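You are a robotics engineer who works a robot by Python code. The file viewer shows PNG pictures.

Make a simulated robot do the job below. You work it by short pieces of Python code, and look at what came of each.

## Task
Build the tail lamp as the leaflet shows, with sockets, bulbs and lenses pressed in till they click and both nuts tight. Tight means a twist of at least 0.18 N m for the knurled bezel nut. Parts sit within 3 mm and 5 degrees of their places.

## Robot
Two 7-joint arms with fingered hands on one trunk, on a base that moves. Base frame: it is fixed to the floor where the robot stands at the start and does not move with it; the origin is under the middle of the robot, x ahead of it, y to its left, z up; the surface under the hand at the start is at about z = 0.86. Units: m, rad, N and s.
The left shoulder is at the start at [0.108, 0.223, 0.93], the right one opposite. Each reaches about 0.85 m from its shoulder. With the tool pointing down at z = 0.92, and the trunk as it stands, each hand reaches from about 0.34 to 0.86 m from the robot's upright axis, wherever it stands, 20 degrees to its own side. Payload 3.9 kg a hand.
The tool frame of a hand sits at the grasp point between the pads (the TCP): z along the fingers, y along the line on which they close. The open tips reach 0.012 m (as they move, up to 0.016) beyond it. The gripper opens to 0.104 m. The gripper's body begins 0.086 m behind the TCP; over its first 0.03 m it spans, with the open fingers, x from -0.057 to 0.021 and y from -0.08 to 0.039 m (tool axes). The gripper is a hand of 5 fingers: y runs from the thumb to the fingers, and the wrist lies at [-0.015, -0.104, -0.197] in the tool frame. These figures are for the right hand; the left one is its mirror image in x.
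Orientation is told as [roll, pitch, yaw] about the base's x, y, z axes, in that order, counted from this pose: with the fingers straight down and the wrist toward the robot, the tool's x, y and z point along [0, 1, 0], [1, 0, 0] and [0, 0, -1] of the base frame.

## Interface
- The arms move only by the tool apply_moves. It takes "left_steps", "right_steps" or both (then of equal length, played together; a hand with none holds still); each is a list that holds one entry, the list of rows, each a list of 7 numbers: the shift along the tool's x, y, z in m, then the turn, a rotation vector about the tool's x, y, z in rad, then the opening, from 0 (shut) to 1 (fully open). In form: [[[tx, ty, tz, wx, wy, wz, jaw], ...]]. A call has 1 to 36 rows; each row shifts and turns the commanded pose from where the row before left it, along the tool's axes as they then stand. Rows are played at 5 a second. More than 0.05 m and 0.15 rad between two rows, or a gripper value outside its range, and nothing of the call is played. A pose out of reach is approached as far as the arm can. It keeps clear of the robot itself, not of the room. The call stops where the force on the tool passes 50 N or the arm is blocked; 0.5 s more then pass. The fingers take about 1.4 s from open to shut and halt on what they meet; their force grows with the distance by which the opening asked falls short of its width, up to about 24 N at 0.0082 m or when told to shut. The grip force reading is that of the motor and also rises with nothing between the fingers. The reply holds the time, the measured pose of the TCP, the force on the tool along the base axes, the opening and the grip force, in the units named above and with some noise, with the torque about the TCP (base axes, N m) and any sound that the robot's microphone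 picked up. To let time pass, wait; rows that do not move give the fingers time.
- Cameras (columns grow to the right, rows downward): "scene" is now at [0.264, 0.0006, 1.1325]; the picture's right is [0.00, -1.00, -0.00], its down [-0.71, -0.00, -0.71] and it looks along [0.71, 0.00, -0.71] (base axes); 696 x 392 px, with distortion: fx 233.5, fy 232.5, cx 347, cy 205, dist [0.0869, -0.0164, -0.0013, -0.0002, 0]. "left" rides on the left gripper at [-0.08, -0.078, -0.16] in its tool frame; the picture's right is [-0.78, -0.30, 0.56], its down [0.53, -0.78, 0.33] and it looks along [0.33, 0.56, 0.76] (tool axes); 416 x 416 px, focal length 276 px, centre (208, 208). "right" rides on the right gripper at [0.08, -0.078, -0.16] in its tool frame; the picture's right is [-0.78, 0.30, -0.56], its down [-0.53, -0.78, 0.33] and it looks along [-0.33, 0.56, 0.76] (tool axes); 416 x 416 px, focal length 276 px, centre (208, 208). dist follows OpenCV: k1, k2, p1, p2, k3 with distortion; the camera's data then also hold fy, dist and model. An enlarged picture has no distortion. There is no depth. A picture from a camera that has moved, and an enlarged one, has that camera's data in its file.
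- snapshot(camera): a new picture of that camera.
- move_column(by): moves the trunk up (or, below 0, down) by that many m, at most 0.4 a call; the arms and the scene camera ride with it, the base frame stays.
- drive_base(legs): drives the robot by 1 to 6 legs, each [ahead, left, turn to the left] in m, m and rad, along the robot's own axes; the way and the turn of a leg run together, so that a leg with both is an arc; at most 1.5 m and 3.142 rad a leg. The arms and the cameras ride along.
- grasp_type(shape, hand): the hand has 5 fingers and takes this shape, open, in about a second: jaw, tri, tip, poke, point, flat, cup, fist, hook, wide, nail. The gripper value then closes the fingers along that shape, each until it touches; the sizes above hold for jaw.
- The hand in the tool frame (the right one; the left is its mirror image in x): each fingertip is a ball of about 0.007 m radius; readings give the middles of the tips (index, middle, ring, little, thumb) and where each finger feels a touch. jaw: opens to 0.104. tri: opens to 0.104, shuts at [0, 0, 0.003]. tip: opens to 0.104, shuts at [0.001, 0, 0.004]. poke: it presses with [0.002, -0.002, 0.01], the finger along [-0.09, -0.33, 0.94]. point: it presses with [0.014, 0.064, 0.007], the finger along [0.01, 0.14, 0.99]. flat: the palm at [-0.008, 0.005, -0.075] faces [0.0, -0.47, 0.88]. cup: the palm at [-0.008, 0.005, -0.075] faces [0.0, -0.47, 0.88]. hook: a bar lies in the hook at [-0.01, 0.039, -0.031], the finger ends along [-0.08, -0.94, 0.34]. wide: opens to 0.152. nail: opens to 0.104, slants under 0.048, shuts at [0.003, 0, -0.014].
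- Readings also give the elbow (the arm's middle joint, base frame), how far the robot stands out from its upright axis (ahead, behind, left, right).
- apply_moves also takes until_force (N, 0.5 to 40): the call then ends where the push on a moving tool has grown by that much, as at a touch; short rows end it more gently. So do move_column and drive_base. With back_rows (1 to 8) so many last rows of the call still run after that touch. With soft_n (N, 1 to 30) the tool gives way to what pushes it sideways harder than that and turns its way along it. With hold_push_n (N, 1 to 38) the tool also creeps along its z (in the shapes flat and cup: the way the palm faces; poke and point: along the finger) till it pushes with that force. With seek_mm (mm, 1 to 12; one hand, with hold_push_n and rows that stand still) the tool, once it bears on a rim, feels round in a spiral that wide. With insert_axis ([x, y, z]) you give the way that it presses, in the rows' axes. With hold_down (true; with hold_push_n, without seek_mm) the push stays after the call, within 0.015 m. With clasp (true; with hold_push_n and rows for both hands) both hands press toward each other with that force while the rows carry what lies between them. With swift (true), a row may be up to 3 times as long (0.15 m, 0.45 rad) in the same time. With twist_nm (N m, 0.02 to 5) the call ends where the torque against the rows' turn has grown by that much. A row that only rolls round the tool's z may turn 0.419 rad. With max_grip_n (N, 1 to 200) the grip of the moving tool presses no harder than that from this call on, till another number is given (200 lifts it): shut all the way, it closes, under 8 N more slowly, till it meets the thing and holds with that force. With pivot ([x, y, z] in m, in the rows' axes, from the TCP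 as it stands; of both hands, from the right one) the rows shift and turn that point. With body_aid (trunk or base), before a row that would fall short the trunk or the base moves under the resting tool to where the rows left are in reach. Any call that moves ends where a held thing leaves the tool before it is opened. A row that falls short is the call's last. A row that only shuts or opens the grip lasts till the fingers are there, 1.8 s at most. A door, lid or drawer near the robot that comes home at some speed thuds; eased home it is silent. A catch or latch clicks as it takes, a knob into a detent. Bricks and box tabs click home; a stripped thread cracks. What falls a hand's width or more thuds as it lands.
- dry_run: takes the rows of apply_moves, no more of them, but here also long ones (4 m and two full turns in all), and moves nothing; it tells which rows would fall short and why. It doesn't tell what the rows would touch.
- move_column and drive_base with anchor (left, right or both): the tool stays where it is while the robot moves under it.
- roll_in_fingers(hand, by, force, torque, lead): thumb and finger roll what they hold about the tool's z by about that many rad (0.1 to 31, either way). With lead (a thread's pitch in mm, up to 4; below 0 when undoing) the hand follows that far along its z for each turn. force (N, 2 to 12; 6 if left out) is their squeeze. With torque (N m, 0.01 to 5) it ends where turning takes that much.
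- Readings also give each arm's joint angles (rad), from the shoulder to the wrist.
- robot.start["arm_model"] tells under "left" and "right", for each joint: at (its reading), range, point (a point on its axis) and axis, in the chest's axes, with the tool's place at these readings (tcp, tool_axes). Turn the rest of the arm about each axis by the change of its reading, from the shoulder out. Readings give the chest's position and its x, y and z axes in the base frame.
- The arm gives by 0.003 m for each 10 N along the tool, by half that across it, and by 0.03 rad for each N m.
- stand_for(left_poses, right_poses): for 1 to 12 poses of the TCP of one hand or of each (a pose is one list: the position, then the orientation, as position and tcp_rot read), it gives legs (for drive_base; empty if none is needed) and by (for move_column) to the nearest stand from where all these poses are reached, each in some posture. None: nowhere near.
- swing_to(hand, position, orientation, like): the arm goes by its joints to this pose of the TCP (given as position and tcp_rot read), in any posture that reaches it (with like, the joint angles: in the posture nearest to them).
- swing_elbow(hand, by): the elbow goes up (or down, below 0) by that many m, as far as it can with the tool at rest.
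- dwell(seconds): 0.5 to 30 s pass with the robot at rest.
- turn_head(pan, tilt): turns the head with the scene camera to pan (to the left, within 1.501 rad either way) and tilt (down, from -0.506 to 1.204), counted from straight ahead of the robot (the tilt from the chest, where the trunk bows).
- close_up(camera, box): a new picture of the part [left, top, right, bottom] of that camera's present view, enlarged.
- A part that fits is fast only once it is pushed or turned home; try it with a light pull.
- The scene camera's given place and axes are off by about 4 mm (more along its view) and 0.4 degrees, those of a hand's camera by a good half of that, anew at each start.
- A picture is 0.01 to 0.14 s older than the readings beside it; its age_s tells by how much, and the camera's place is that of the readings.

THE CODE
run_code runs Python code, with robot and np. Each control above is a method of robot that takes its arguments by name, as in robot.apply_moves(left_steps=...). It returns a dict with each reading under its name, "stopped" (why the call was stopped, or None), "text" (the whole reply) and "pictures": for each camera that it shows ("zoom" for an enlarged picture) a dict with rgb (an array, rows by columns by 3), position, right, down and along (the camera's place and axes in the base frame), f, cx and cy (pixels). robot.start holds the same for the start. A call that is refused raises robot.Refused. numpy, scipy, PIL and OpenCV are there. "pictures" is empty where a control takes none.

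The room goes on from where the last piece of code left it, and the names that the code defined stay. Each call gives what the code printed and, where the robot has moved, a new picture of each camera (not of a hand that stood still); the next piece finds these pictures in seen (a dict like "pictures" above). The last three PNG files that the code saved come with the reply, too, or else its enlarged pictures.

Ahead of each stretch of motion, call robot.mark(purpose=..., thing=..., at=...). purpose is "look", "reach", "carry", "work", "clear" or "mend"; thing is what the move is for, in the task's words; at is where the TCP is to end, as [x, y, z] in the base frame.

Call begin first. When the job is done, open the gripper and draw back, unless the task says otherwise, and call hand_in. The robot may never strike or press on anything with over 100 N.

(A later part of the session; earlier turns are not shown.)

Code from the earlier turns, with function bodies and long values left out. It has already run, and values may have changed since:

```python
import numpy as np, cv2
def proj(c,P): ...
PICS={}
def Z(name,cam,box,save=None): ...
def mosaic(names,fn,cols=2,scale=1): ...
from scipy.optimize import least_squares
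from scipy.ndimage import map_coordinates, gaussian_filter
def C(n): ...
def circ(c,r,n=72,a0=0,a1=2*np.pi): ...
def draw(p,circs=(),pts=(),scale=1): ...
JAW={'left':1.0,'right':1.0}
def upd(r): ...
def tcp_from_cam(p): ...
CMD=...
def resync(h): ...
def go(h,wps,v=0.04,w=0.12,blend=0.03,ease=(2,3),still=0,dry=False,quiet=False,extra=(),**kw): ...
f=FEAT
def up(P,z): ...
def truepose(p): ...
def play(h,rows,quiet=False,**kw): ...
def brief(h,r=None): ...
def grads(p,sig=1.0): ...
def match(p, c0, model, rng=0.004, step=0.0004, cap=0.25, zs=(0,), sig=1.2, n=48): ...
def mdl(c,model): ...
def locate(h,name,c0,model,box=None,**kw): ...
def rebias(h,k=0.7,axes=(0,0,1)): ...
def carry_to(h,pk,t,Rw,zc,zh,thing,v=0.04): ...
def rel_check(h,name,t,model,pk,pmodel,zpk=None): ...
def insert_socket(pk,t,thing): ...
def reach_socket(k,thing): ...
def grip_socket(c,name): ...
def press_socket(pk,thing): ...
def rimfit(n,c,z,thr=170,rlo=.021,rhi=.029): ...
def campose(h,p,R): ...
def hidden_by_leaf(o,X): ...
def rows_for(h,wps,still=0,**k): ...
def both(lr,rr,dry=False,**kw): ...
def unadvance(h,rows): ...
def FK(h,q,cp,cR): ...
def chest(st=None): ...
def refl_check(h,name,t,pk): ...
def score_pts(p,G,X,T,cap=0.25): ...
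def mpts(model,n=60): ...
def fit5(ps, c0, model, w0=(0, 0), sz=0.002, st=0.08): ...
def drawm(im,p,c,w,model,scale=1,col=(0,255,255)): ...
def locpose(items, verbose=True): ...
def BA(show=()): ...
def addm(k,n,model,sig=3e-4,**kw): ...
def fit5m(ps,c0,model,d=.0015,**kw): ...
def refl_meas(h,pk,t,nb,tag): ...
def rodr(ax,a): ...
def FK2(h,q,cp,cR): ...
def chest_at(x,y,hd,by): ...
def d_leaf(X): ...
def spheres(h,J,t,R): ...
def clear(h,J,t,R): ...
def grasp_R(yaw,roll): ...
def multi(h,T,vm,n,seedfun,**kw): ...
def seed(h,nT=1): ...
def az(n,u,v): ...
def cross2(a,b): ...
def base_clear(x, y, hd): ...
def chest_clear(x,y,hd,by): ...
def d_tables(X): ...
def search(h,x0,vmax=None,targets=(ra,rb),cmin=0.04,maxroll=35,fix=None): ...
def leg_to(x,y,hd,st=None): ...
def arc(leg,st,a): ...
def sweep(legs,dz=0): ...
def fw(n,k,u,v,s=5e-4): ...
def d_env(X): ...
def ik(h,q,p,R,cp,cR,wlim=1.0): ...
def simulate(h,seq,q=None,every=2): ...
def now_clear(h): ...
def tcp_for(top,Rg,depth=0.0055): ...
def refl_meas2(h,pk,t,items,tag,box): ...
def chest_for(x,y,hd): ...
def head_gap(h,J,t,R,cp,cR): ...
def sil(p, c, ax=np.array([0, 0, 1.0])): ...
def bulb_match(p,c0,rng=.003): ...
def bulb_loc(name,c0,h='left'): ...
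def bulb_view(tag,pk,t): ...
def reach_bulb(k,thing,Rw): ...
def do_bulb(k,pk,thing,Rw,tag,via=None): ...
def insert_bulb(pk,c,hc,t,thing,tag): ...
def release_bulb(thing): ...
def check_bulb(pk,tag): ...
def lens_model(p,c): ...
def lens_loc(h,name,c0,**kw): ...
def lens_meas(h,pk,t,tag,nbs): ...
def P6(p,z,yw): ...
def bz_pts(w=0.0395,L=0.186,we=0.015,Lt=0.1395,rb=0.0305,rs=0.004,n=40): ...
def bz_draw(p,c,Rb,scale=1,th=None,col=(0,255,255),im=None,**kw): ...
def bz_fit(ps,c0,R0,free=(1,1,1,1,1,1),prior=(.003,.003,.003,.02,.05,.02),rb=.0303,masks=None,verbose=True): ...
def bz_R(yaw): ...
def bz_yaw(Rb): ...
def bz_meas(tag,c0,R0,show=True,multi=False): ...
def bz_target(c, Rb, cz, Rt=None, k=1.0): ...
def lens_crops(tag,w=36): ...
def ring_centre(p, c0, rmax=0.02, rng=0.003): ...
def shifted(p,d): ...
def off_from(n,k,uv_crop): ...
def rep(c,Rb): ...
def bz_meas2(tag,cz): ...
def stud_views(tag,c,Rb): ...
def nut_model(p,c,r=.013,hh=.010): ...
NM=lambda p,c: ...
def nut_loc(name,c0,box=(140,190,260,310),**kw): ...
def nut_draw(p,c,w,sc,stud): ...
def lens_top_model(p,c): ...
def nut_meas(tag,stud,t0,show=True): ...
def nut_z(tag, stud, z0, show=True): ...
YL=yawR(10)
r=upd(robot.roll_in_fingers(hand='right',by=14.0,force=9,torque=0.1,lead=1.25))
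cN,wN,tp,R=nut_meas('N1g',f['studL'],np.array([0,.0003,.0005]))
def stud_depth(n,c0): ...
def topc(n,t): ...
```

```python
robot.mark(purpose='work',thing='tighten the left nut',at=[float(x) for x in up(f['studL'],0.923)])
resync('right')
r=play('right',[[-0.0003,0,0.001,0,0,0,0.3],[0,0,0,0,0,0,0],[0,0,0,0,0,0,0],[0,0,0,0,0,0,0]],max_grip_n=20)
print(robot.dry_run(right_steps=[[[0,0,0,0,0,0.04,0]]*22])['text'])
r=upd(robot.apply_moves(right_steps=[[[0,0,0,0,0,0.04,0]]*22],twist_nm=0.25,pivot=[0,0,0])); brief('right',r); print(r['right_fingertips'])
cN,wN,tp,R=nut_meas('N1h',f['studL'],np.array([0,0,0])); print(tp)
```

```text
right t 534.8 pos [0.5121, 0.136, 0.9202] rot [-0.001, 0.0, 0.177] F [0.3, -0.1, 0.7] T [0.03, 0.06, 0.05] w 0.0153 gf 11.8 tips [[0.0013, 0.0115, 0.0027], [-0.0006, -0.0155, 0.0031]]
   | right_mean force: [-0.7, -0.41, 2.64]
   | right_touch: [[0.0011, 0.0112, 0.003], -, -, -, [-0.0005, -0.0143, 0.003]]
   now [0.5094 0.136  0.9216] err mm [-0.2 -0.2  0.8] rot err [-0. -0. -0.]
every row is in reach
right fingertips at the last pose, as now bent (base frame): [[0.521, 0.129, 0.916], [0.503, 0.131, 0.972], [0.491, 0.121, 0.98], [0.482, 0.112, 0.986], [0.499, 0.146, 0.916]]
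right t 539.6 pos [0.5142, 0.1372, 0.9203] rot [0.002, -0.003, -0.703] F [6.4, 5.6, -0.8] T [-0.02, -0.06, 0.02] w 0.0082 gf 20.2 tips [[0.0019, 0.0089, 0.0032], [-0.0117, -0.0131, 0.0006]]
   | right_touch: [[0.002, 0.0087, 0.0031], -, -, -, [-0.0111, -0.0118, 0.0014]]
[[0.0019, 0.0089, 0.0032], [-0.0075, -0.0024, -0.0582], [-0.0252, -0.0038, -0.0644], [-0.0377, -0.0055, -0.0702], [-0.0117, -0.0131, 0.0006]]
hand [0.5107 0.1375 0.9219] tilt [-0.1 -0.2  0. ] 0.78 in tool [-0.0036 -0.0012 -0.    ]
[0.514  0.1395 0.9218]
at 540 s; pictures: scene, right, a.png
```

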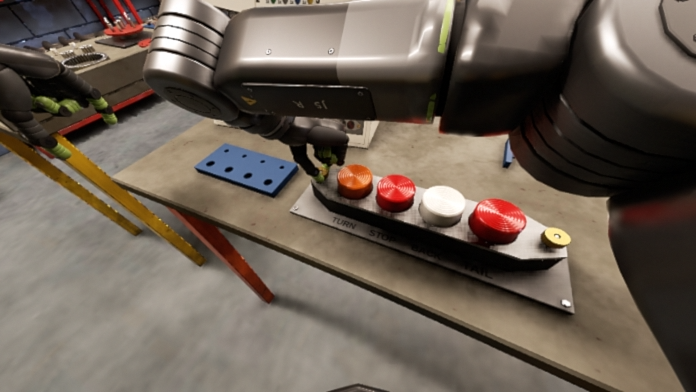

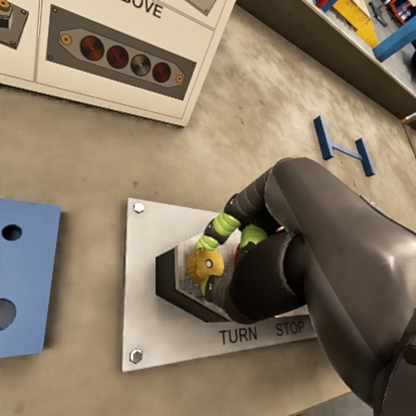

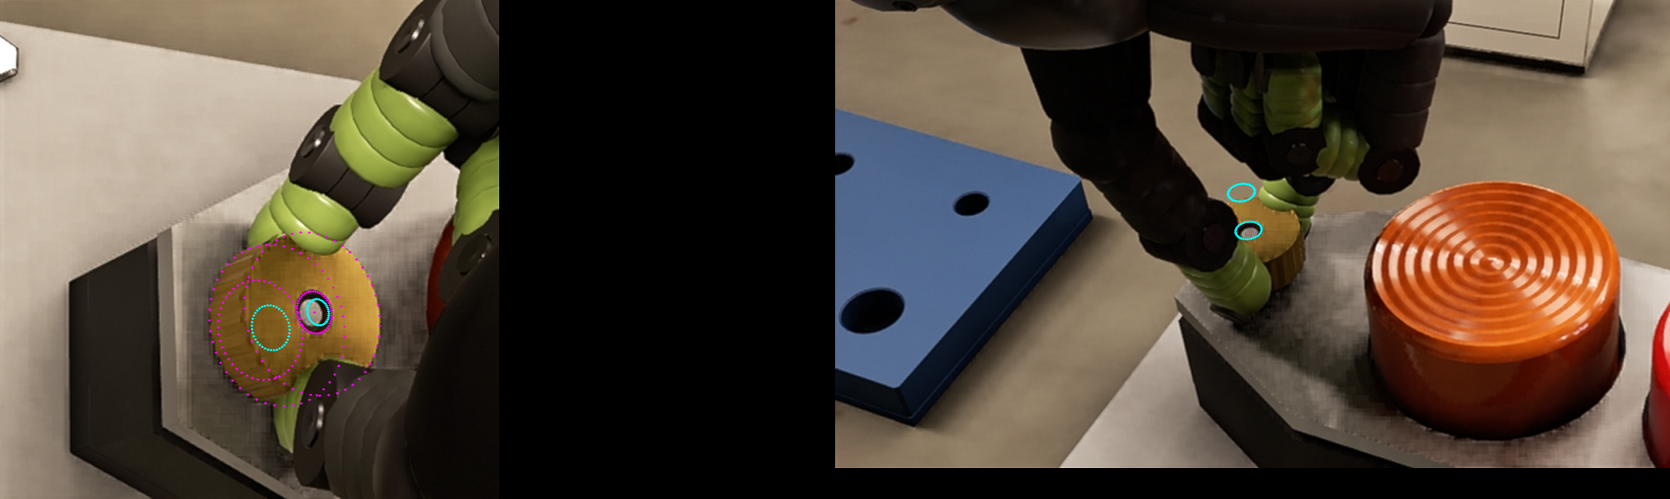

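```python
robot.mark(purpose='mend',thing='left nut: grip it anew with three fingers',at=[float(x) for x in up(f['studL'],0.9235)])
r=play('right',[[0,0,0,0,0,0,0.38]]); resync('right'); p,Rc=CMD['right']
wr=[(up(p,0.944),Rc,0.4),(up(f['studL'],0.95),YL,0.7)]
r=go('right',wr,v=0.012,w=0.13,blend=0.006,ease=(1,2)); print(r.get('heard'))
r=upd(robot.grasp_type(shape='tri',hand='right')); JAW['right']=1.0; print(r['right_fingertips'])
z,t1,t0=nut_z('N1i',f['studL'],0.923)
```

```text
right t 542.2 pos [0.5147, 0.1375, 0.92] rot [0.0, -0.001, -0.705] F [0.1, -0.9, -0.1] T [-0.01, 0.01, 0.02] w 0.0423 gf 0.0 tips [[-0.0001, 0.0273, 0.004], [-0.0016, -0.0279, 0.0034]]
   | right_mean force: [1.36, 1.61, 0.91]
   now [0.5134 0.1384 0.9211] err mm [3.8 2.2 0.4] rot err [-0.001 -0.002 -0.882]
right t 544.9 pos [0.5099, 0.1333, 0.9477] rot [-0.003, 0.002, 0.173] F [0.2, -1.0, 0.1] T [0.01, -0.01, 0.02] w 0.0736 gf 0.0 tips [[-0.0003, 0.0431, 0.0044], [0.0002, -0.044, 0.0025]]
   now [0.5067 0.1339 0.9503] err mm [-3.9 -2.8  0.3] rot err [-0.004  0.004  0.002]
None
[[0.009, 0.0588, 0.003], [-0.009, 0.0539, 0.0048], [-0.0249, -0.0077, -0.0549], [-0.0354, -0.008, -0.0624], [-0.0002, -0.0596, 0.002]]
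top z 0.923 miss 0.0007 0.71 | in tool (by size) [ 2.2  2.7 27.1] 0.892 (at that z) [ 2.2  2.7 27.1] 0.892 tcp [0.5067 0.1339 0.9501]
at 546 s; pictures: scene, right, a.png
```

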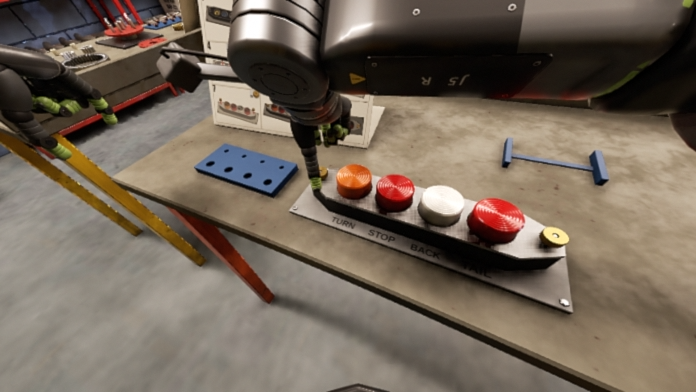

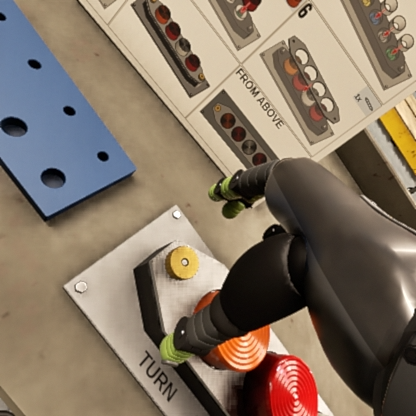

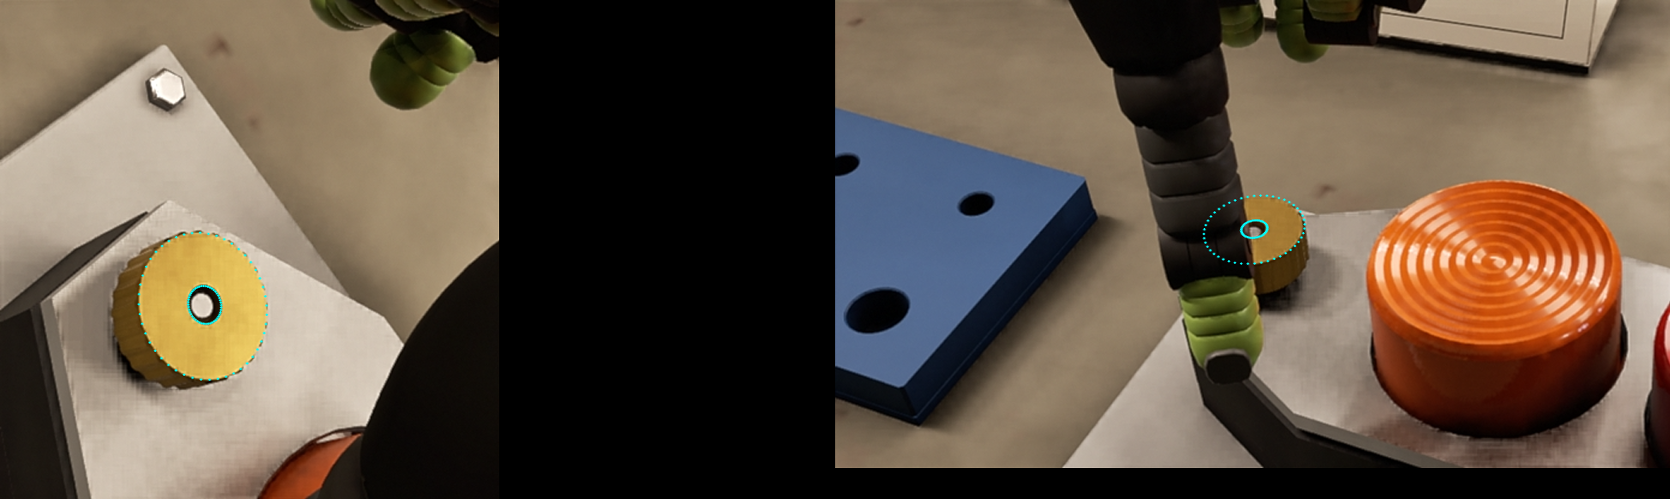

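```python
resync('right'); p,Rc=CMD['right']; tg=p+Rc@np.array([0.0023,0.0031,0.0268])
r=go('right',[(tg+[0,0,0.014],Rc,0.55),(tg,Rc,0.38)],v=0.006,ease=(1,2),still=1,until_force=4); print(r['right_fingertips'])
cN,wN,tp,R=nut_meas('N1j',f['studL'],np.array([0,-.0004,.0003])); print(tp)
```

```text
right t 547.9 pos [0.5124, 0.1379, 0.9191] rot [-0.003, 0.002, 0.173] F [0.5, 1.3, 0.3] T [-0.03, 0.03, 0.03] w 0.0397 gf 0.0 tips [[0.0081, 0.0255, 0.0038], [0.0002, -0.0281, 0.0026]]
   now [0.5099 0.1359 0.9223] err mm [ 0.7 -0.7 -1. ] rot err [ 0.001 -0.001 -0.002]
[[0.0081, 0.0255, 0.0038], [-0.0087, 0.0269, 0.0045], [-0.0249, -0.0077, -0.0549], [-0.0354, -0.008, -0.0624], [0.0002, -0.0281, 0.0026]]
hand [0.5093 0.1349 0.922 ] tilt [-0.5 -0.4  0. ] 0.89 in tool [-0.0008 -0.0007  0.0003]
[0.5099 0.1359 0.9223]
at 548 s; pictures: scene, right, a.png
```

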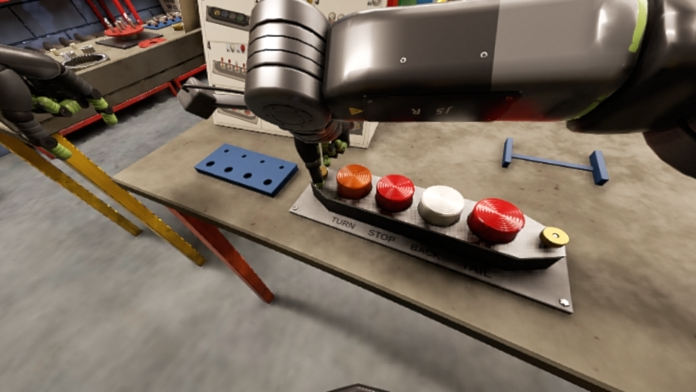

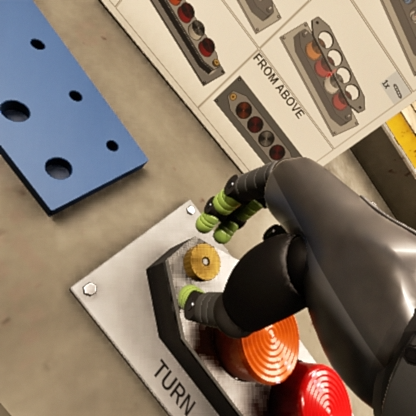

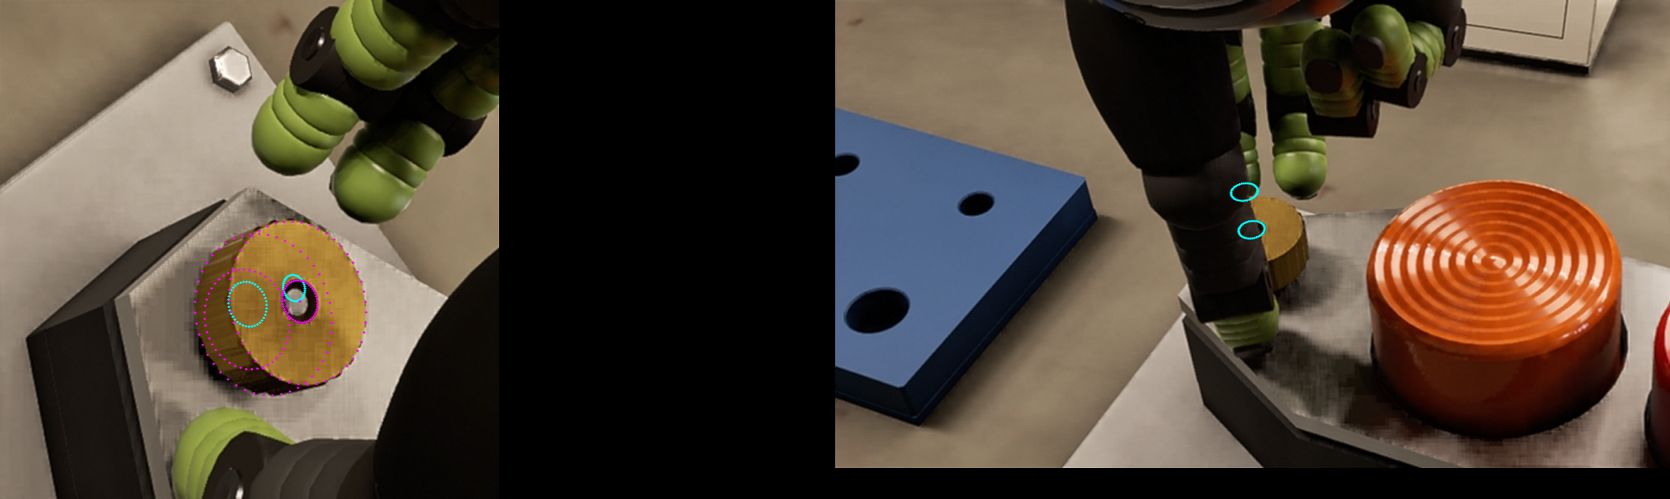

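```python
robot.mark(purpose='work',thing='tighten the left nut',at=[float(x) for x in up(f['studL'],0.923)])
r=play('right',[[-0.0005,-0.0002,0.0002,0,0,0,0.3],[0,0,0,0,0,0,0],[0,0,0,0,0,0,0],[0,0,0,0,0,0,0]],max_grip_n=20); print(r['right_fingertips'])
r=upd(robot.apply_moves(right_steps=[[[0,0,0,0,0,0.04,0]]*22],twist_nm=0.25,pivot=[-0.0003,0,0])); brief('right',r); print(r['right_fingertips'])
cN,wN,tp,R=nut_meas('N1k',f['studL'],np.array([0,0,0])); print(tp)
```

```text
right t 550.5 pos [0.5137, 0.1312, 0.9203] rot [-0.004, 0.001, 0.169] F [3.5, -9.4, 2.4] T [0.02, -0.09, 0.02] w 0.0072 gf 19.8 tips [[0.0094, 0.01, 0.0051], [-0.0076, -0.0081, -0.0012]]
   | right_mean force: [1.5, -4.82, 2.18]
   | right_touch: [[0.0077, 0.01, 0.0056], [-0.0061, -0.0002, 0.0043], -, -, [-0.0062, -0.0067, -0.0003]]
   now [0.5134 0.1316 0.9221] err mm [ 4.4 -4.5 -1. ] rot err [-0.001 -0.004 -0.006]
[[0.0094, 0.01, 0.0051], [-0.0093, 0.0002, -0.0012], [-0.0249, -0.0067, -0.062], [-0.0359, -0.008, -0.0673], [-0.0076, -0.0081, -0.0012]]
right t 555.2 pos [0.519, 0.1322, 0.9216] rot [0.003, -0.005, -0.712] F [15.0, -8.7, -0.2] T [0.01, -0.01, -0.02] w 0.0 gf 19.9 tips [[0.0081, -0.0032, 0.0014], [-0.0068, 0.0071, -0.0041]]
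   | right_touch: [[0.0083, -0.0042, 0.0015], -, -, -, -]
[[0.0081, -0.0032, 0.0014], [-0.0071, 0.0064, 0.0056], [-0.0251, -0.003, -0.0664], [-0.0358, -0.006, -0.0698], [-0.0068, 0.0071, -0.0041]]
hand [0.5212 0.1381 0.9238] tilt [-0.5  0.5  0. ] 0.54 in tool [ 0.0047 -0.0028  0.0002]
[0.5203 0.1327 0.924 ]
at 555 s; pictures: scene, right, a.png
```

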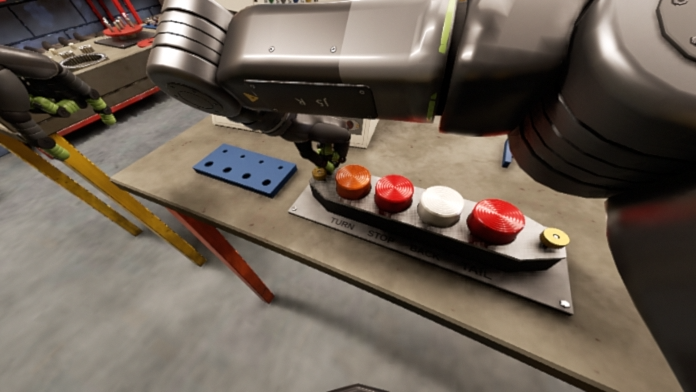

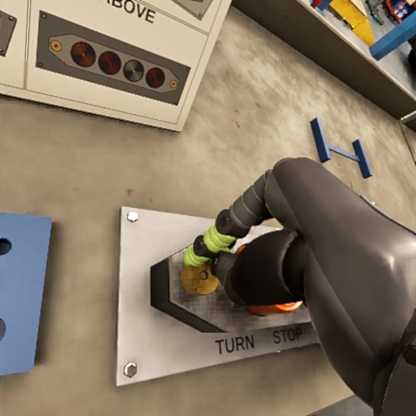

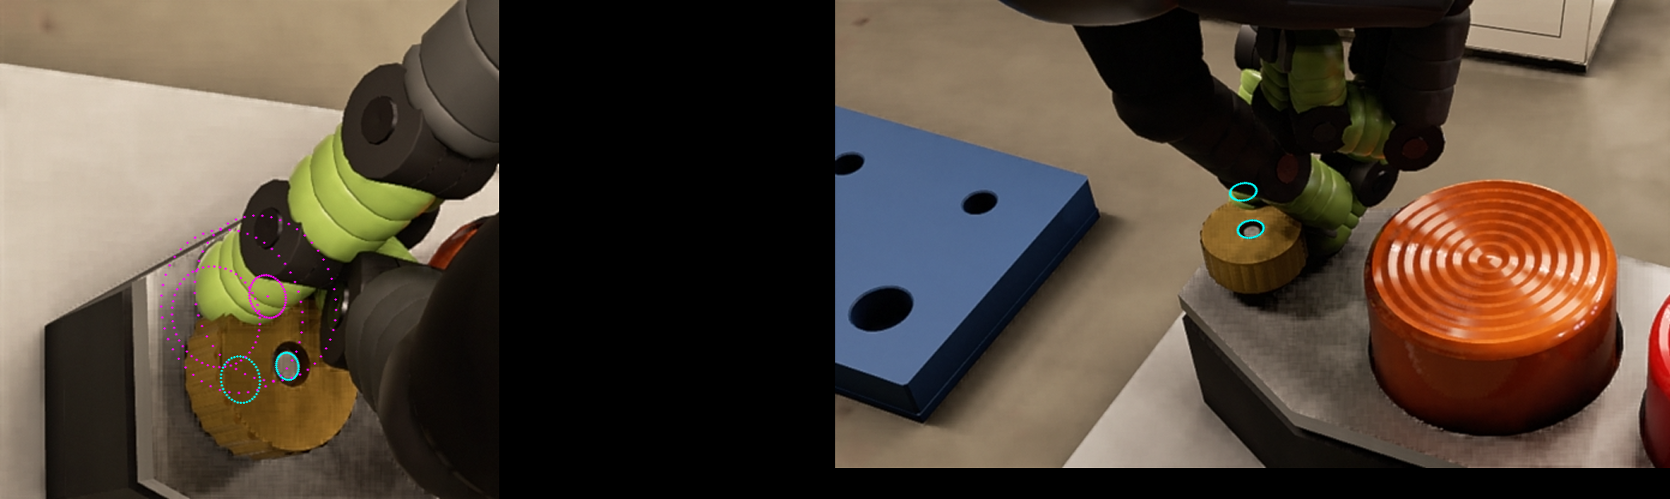

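```python
robot.mark(purpose='mend',thing='left nut: free the fingers and grip anew',at=[float(x) for x in up(f['studL'],0.948)])
r=upd(robot.apply_moves(right_steps=[[[0.001,0.004,-0.001,0,0,0,0],[0.001,0.004,-0.003,0,0,0,0],[0,0,-0.007,0,0,0,0],[0,0,-0.008,0,0,0,0.1],[0,0,-0.006,0,0,0,0.3]]],max_grip_n=4)); brief('right',r); print(r['right_fingertips'])
resync('right'); JAW['right']=0.3; print(CMD['right'][0])
Z('N1l','right',(100,180,260,340),save='a.png')
```

```text
right t 556.7 pos [0.5191, 0.1339, 0.9453] rot [-0.001, 0.001, -0.702] F [0.0, -0.2, 0.0] T [0.0, 0.02, 0.0] w 0.0278 gf 0.1 tips [[0.0092, 0.021, 0.0034], [0.0004, -0.0235, 0.0028]]
[[0.0092, 0.021, 0.0034], [-0.0088, 0.022, 0.0033], [-0.024, -0.0072, -0.055], [-0.036, -0.0089, -0.062], [0.0004, -0.0235, 0.0028]]
[0.5189 0.1335 0.949 ]
at 557 s; pictures: scene, right, a.png
```

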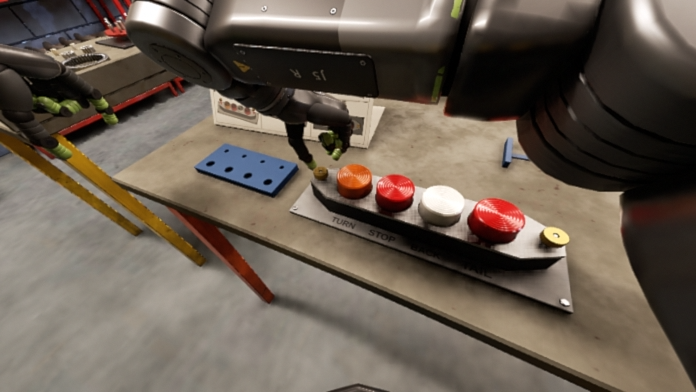

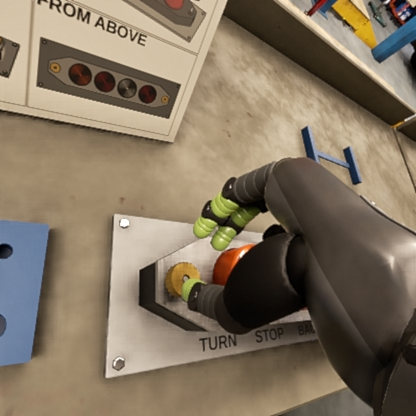

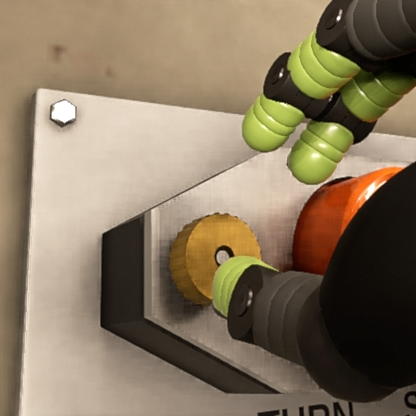

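```python
def nut_fit(n,t0,r=.0124):
    p=C(n); tp,R=tcp_from_cam(PICS[n]); c,s=match(p,tp+R@np.array(t0),NM(0,0),rng=.003)
    gx,gy=grads(p,0.9); B=circ([0,0,0],r,120); B2=circ([0,0,0],r*1.001,120)
    for rng in(.0008,.0005,.0004):
        uv=proj(p,c+B); nr=proj(p,c+B2)-uv; nr/=np.linalg.norm(nr,axis=1)[:,None]; k=p['f']/((c-p['position'])@p['along'])
        ss=np.linspace(-1,1,81)*rng*k; Q=uv[:,None]+ss[None,:,None]*nr[:,None]
        g=np.sqrt(sum((map_coordinates(gx[...,j],[Q[...,1],Q[...,0]],order=3)*nr[:,:1]+map_coordinates(gy[...,j],[Q[...,1],Q[...,0]],order=3)*nr[:,1:])**2 for j in range(3)))
        j=g.argmax(1); ok=(j>0)&(j<80)&(g.max(1)>.35); q=Q[np.arange(120),j]
        s=least_squares(lambda x:((proj(p,x+B[ok])-q[ok])*nr[ok]).sum(1)/.25,c,x_scale=1e-3,loss='cauchy'); c=s.x
    t=R.T@(c-tp); print(n,'in tool',(t*1000).round(1),'n',ok.sum(),'res px',(np.median(abs(s.fun))*.25).round(2),'cam tcp z',tp[2].round(4),'-> top z',c[2].round(4)); return t
for n,t in(('N2c',(-.0012,-.0007,.0028)),('N1b',(-.0005,-.0006,.0006)),('N2j',(0,.0005,.0003)),('N2k',(.0003,.0002,.0008)),('N2m',(.0016,.0026,.029)),('N2n',(-.0004,-.0013,.0014)),('N2o',(-.0007,0,0)),('N1g',(-.0004,.0001,.001)),('N1i',(.0022,.0027,.027)),('N1j',(-.0008,-.0007,.0003))): nut_fit(n,t)
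```

```text
N2c in tool [-1.2 -0.7  2.9] n 120 res px 0.12 cam tcp z 0.8782 -> top z 0.8754
N1b in tool [-0.9 -0.2  1.4] n 119 res px 0.13 cam tcp z 0.876 -> top z 0.8746
N2j in tool [ 0.2  0.2 -0.3] n 117 res px 0.2 cam tcp z 0.9272 -> top z 0.9275
N2k in tool [0.1 0.2 1.1] n 112 res px 0.14 cam tcp z 0.924 -> top z 0.923
N2m in tool [ 1.6  2.7 29.2] n 111 res px 0.14 cam tcp z 0.9524 -> top z 0.9232
N2n in tool [-0.4 -1.2  1.3] n 114 res px 0.16 cam tcp z 0.9245 -> top z 0.9232
N2o in tool [-0.5 -0.3 -0.6] n 113 res px 0.22 cam tcp z 0.9235 -> top z 0.9241
N1g in tool [-0.  -0.3  0.4] n 113 res px 0.27 cam tcp z 0.9218 -> top z 0.9214
N1i in tool [ 2.2  2.7 27.1] n 112 res px 0.19 cam tcp z 0.9501 -> top z 0.923
N1j in tool [-0.3 -1.3 -0.7] n 117 res px 0.28 cam tcp z 0.9223 -> top z 0.923
at 557 s; pictures: none, as the robot has not moved
```

```python
p,Rc=CMD['right']; tg=up(f['studL'],0.9235)
r=go('right',[(up(tg,0.946),YL,0.38),(tg,YL,0.38)],v=0.008,w=0.13,blend=0.002,ease=(1,2),still=2); print(r['right_fingertips'])
Z('N1m','right',(140,195,250,305),save='a.png'); t=nut_fit('N1m',(0,0,.0005))
```

```text
right t 559.6 pos [0.5103, 0.1347, 0.9213] rot [-0.007, -0.002, 0.17] F [0.4, 0.1, -1.0] T [0.01, 0.0, 0.01] w 0.0399 gf 0.1 tips [[0.0091, 0.0269, 0.0035], [0.0006, -0.0259, 0.0034]]
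   | right_mean force: [0.22, 0.14, -0.11]
   now [0.5102 0.1348 0.924 ] err mm [-0.4 -1.9  0.5] rot err [-0.007 -0.001 -0.005]
[[0.0091, 0.0269, 0.0035], [-0.0087, 0.0264, 0.0042], [-0.024, -0.0072, -0.055], [-0.036, -0.0089, -0.062], [0.0006, -0.0259, 0.0034]]
N1m in tool [1.4 0.  0.5] n 111 res px 0.17 cam tcp z 0.924 -> top z 0.9235
at 560 s; pictures: scene, right, a.png
```

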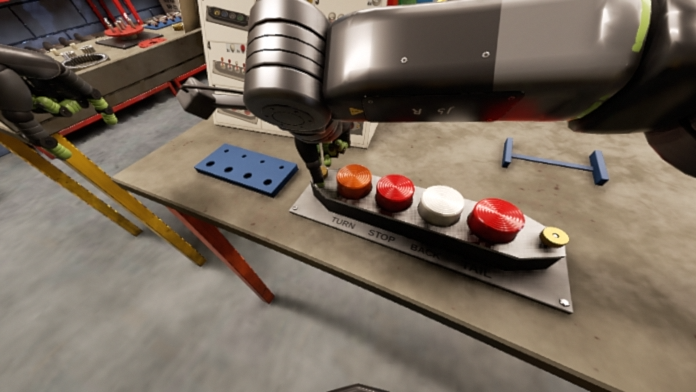

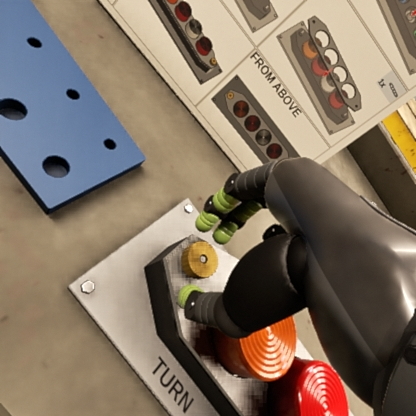

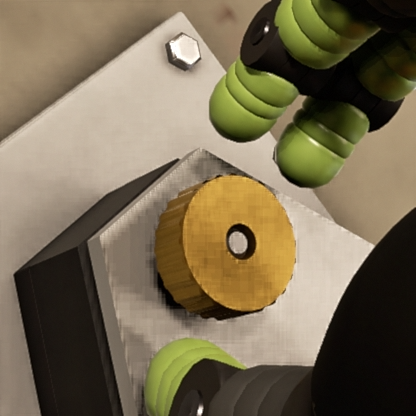

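```python
r=play('right',[[0.0009,0.0003,0.0011,0,0,0,0.34],[0.0007,0.0003,0.0011,0,0,0,0.31],[0,0,0,0,0,0,0],[0,0,0,0,0,0,0],[0,0,0,0,0,0,0]],max_grip_n=7); print(r['right_fingertips'])
Z('N1n','right',(140,195,250,305),save='a.png'); t=nut_fit('N1n',(0,-.0005,-.0015))
```

```text
right t 561.9 pos [0.5111, 0.137, 0.9203] rot [-0.008, 0.0, 0.169] F [-0.9, -0.5, 0.6] T [-0.01, -0.02, 0.0] w 0.0142 gf 4.9 tips [[0.0087, 0.0109, 0.0044], [0.001, -0.0153, 0.0027]]
   | right_mean force: [-0.21, -0.67, 1.87]
   | right_touch: [[0.0068, 0.0097, 0.0044], [-0.0065, 0.0091, 0.0036], -, -, [-0.0008, -0.0127, 0.0032]]
   now [0.5098 0.1364 0.9227] err mm [-1.1 -2.   1.4] rot err [-0.008  0.001 -0.007]
[[0.0087, 0.0109, 0.0044], [-0.0083, 0.0111, 0.0039], [-0.025, -0.0068, -0.0578], [-0.036, -0.0079, -0.0635], [0.001, -0.0153, 0.0027]]
N1n in tool [-0.6  0.2 -0.3] n 97 res px 0.27 cam tcp z 0.9227 -> top z 0.923
at 562 s; pictures: scene, right, a.png
```

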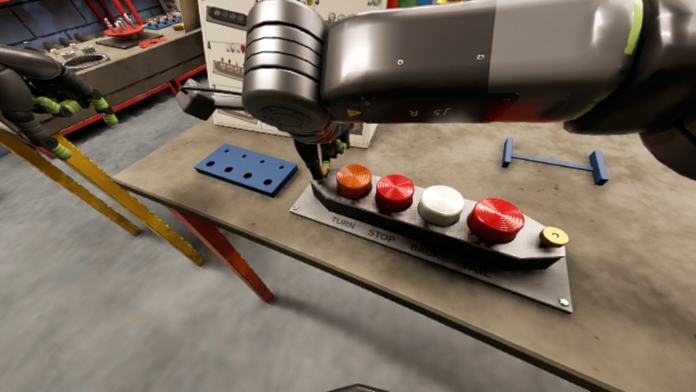

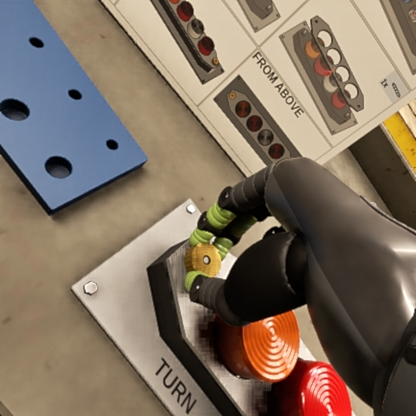

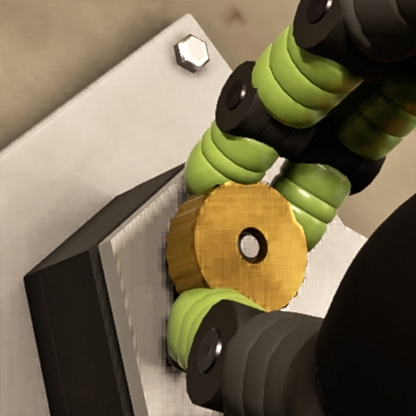

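```python
robot.mark(purpose='work',thing='tighten the left nut',at=[float(x) for x in up(f['studL'],0.923)])
r=upd(robot.apply_moves(right_steps=[[[0,0,0,0,0,0.04,0]]*6],twist_nm=0.25,pivot=[-0.0005,0,0])); brief('right',r); print(r['right_fingertips'])
Z('N1o','right',(140,195,250,305)); t=nut_fit('N1o',(0,-.0005,-.001)); mosaic(['N1n','N1o'],'a.png',2,1.8)
```

```text
right t 563.9 pos [0.512, 0.1377, 0.9214] rot [0.001, -0.009, -0.068] F [0.1, 0.2, 4.4] T [0.05, 0.06, 0.04] w 0.0098 gf 7.4 tips [[0.0088, 0.0097, 0.0036], [-0.0016, -0.0169, 0.003]]
   | right_touch: [[0.0072, 0.009, 0.0032], [-0.0076, 0.0083, 0.0035], -, -, [-0.0012, -0.0143, 0.0032]]
[[0.0088, 0.0097, 0.0036], [-0.0083, 0.0111, 0.0039], [-0.0247, -0.0077, -0.057], [-0.0357, -0.0078, -0.0635], [-0.0016, -0.0169, 0.003]]
N1o in tool [-1.4 -1.1  0.3] n 88 res px 0.33 cam tcp z 0.9243 -> top z 0.9239
at 564 s; pictures: scene, right, a.png
```

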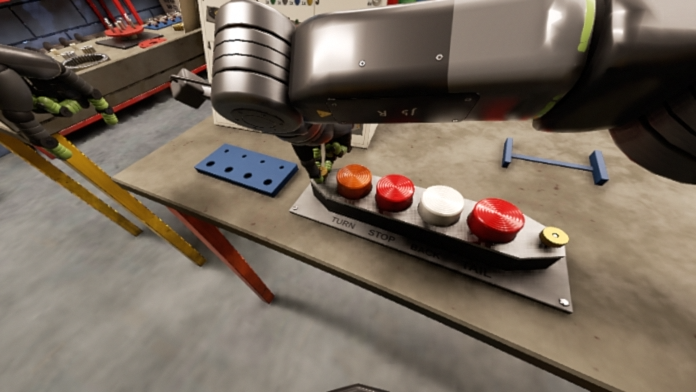

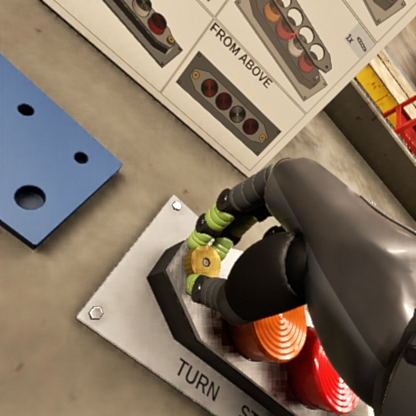

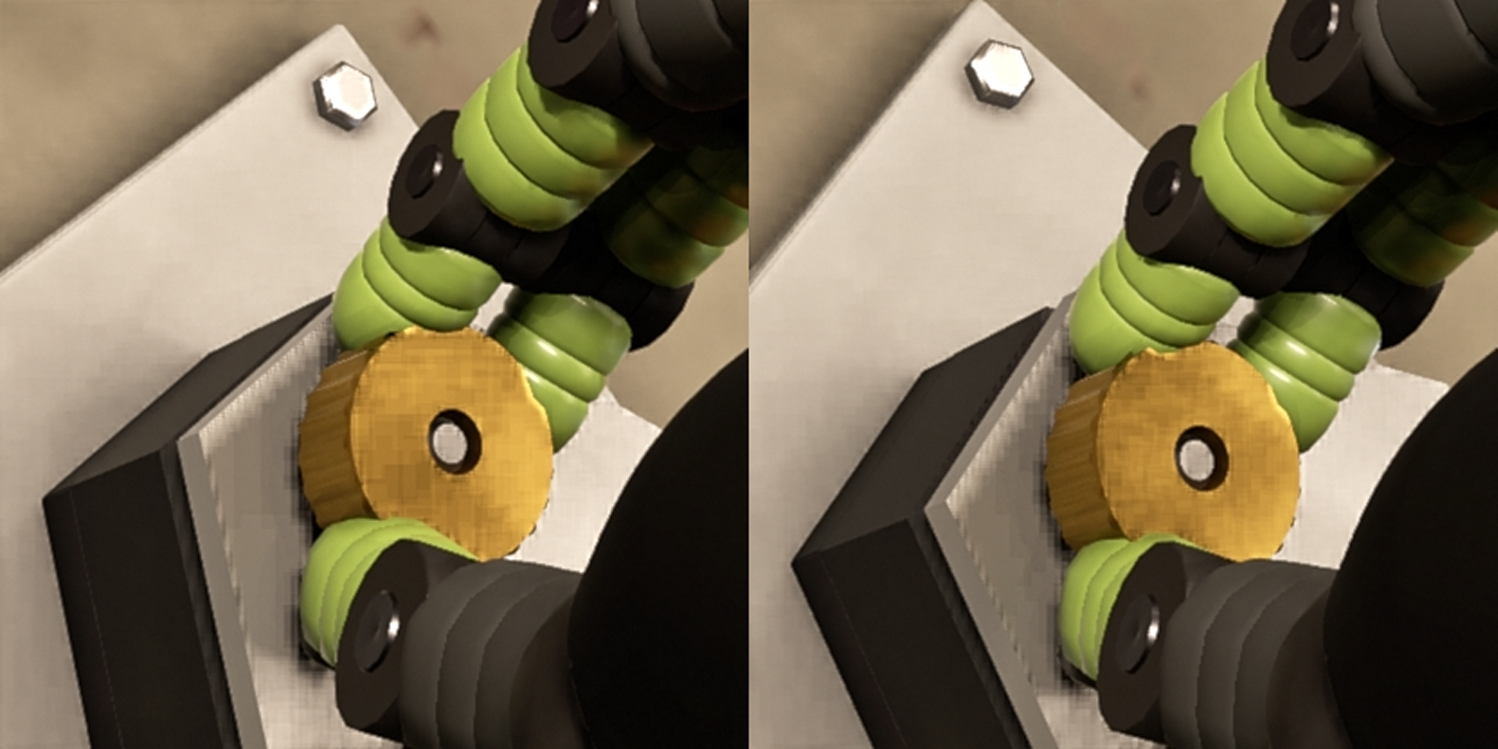

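```python
def circ_fit(p,c,r,dof,rng,sign):
    im=gaussian_filter(np.sqrt(p['rgb'].astype(float)+4).sum(2),0.7); B=circ([0,0,0],r,60); x=np.zeros(4)
    for rg in(rng,rng*.7,rng*.6):
        Bx=B*(1+x[3]); uv=proj(p,c+x[:3]+Bx); nr=proj(p,c+x[:3]+Bx*1.001)-uv; nr/=np.linalg.norm(nr,axis=1)[:,None]; k=p['f']/((c-p['position'])@p['along'])
        ss=np.linspace(-1,1,81)*rg*k; Q=uv[:,None]+ss[None,:,None]*nr[:,None]
        g=sign*np.gradient(map_coordinates(im,[Q[...,1],Q[...,0]],order=3),axis=1); j=g.argmax(1); ok=(j>0)&(j<80); q=Q[np.arange(60),j]
        def res(y):
            xx=np.zeros(4); xx[dof]=y; return ((proj(p,c+xx[:3]+B[ok]*(1+xx[3]))-q[ok])*nr[ok]).sum(1)/.2
        s=least_squares(res,x[dof],x_scale=1e-3,loss='cauchy'); x[dof]=s.x
    return c+x[:3],r*(1+x[3])
def depth2(n,t):
    p=C(n); c,_=match(p,topc(n,t),NM(0,0),rng=.003); c,r1=circ_fit(p,c,.0032,[0,1,3],.0005,1)
    c2,r2=circ_fit(p,c-[0,0,.0009],.002,[0,1,3],.0005,-1)
    d=c2-p['position']; zs=np.arange(-.002,.002,1e-5); P=c2+d*(zs/d[2])[:,None]; e=np.linalg.norm(P[:,:2]-c[:2],axis=1); i=e.argmin()
    print(n,'depth mm',round((c[2]-P[i,2])*1000,3),'miss',round(e[i]*1000,3),round(r1*1000,2),round(r2*1000,2))
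for n,t in(('N2k',(.0003,.0002,.0008)),('N2l',(.0137,-.0124,-.001)),('N2m',(.0016,.0026,.029)),('N2n',(-.0004,-.0013,.0014)),('N2o',(-.0007,0,0)),('N2p',(-.0015,-.0013,-.0003)),('N1g',(-.0004,.0001,.001)),('N1h',(-.0036,-.0012,0)),('N1i',(.0022,.0027,.027)),('N1j',(-.0008,-.0007,.0003)),('N1m',(.0014,0,.0005)),('N1n',(-.0006,.0002,-.0003)),('N1o',(-.0014,-.0011,.0003))): depth2(n,t)
```

```text
N2k depth mm 1.13 miss 0.02 3.28 2.1
N2l depth mm 0.99 miss 0.011 3.32 2.04
N2m depth mm 0.95 miss 0.019 3.23 2.13
N2n depth mm 0.94 miss 0.023 3.27 2.11
N2o depth mm 0.88 miss 0.012 3.28 2.12
N2p depth mm 0.85 miss 0.041 3.29 2.11
N1g depth mm 0.94 miss 0.012 3.31 2.09
N1h depth mm 0.85 miss 0.044 3.32 2.09
N1i depth mm 0.92 miss 0.013 3.24 2.14
N1j depth mm 0.9 miss 0.04 3.3 2.08
N1m depth mm 0.93 miss 0.033 3.28 2.09
N1n depth mm 0.87 miss 0.018 3.29 2.09
N1o depth mm 0.89 miss 0.015 3.29 2.1
at 564 s; pictures: none, as the robot has not moved
```

```python
r=upd(robot.apply_moves(right_steps=[[[0,0,0,0,0,0.04,0]]*7],twist_nm=0.22,pivot=[-0.001,-0.001,0],max_grip_n=11)); brief('right',r); print(r['right_fingertips'])
Z('N1p','right',(140,195,250,305)); t=nut_fit('N1p',(-.001,-.001,0)); depth2('N1p',t); mosaic(['N1o','N1p'],'a.png',2,1.8)
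```

```text
right t 566.1 pos [0.5085, 0.1345, 0.9212] rot [-0.005, -0.005, -0.349] F [-3.2, -6.7, 0.6] T [0.31, -0.18, 0.02] w 0.007 gf 11.3 tips [[0.0095, 0.0106, 0.0041], [-0.0059, -0.0137, 0.0021]]
   | right_touch: [[0.0089, 0.0098, 0.0053], [-0.0084, 0.0046, 0.0026], -, -, [-0.0042, -0.0121, 0.0022]]
[[0.0095, 0.0106, 0.0041], [-0.01, 0.0076, 0.0021], [-0.0251, -0.0043, -0.0659], [-0.0381, -0.005, -0.0715], [-0.0059, -0.0137, 0.0021]]
N1p in tool [ 2.2 -0.2  0.4] n 82 res px 0.22 cam tcp z 0.9238 -> top z 0.9233
N1p depth mm 0.91 miss 0.01 3.29 2.1
at 566 s; pictures: scene, right, a.png
```

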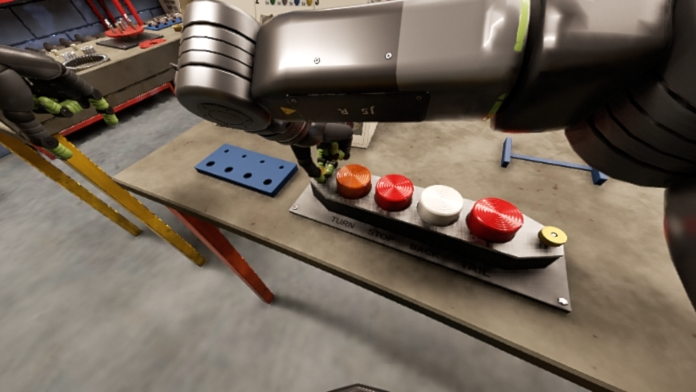

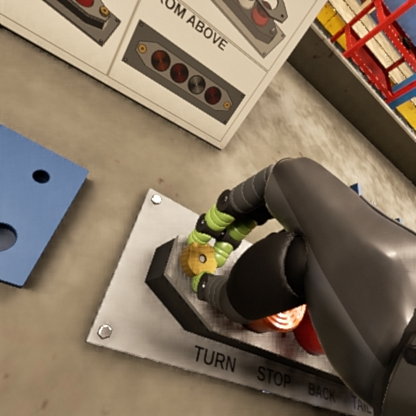

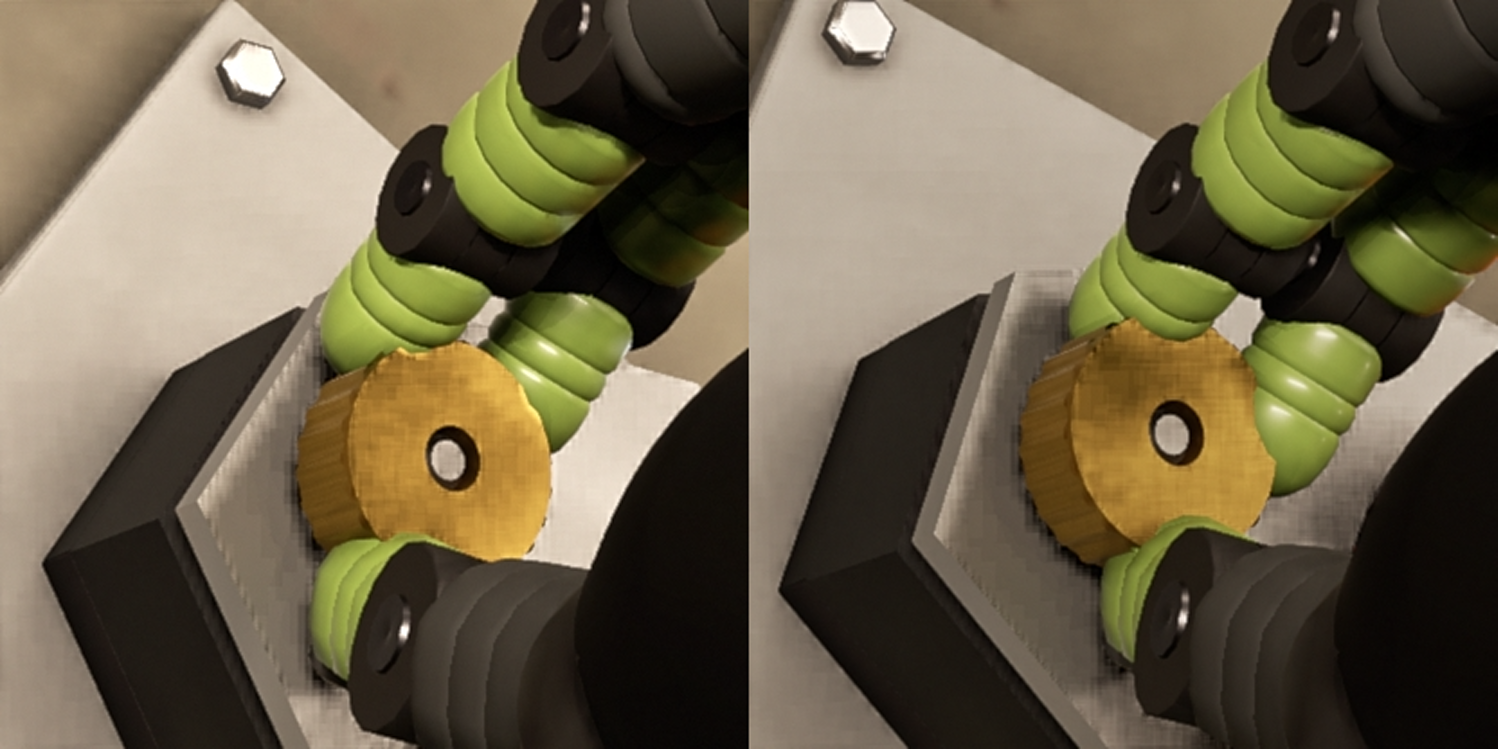

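```python
def unwrap(n,t):
    p=C(n); c,_=match(p,topc(n,t),NM(0,0),rng=.003); c,r1=circ_fit(p,c,.0032,[0,1,3],.0005,1)
    A=np.radians(np.arange(60,240,0.12)); rows=[]
    for r_ in np.arange(.0112,.0126,.00005): rows.append(c+np.stack([r_*np.cos(A),r_*np.sin(A),0*A],1))
    for dz in np.arange(0,.010,.00012): rows.append(c+np.stack([.0127*np.cos(A),.0127*np.sin(A),0*A-dz],1))
    W=np.array(rows); uv=proj(p,W.reshape(-1,3)); im=np.stack([map_coordinates(p['rgb'][...,k].astype(float),[uv[:,1],uv[:,0]],order=3) for k in range(3)],1).reshape(len(rows),-1,3)
    im=np.clip(255*(np.clip(im,0,255)/255)**0.6,0,255).astype(np.uint8).copy(); cv2.putText(im,n,(2,14),0,.5,(0,255,255)); return im
L=(('N1f',(-.0027,.003,.0007)),('N1g',(-.0004,.0001,.001)),('N1h',(-.0036,-.0012,0)),('N1i',(.0022,.0027,.027)),('N1j',(-.0008,-.0007,.0003)),('N1m',(.0014,0,.0005)),('N1n',(-.0006,.0002,-.0003)),('N1o',(-.0014,-.0011,.0003)),('N1p',(.0022,-.0002,.0004)),('N2n',(-.0004,-.0013,.0014)),('N2o',(-.0007,0,0)),('N2p',(-.0015,-.0013,-.0003)))
mosaic([unwrap(*a) for a in L],'a.png',1)
Z('N1p_z','right',(165,225,235,295),save='b.png')
```

```text
at 566 s; pictures: a.png, b.png
```

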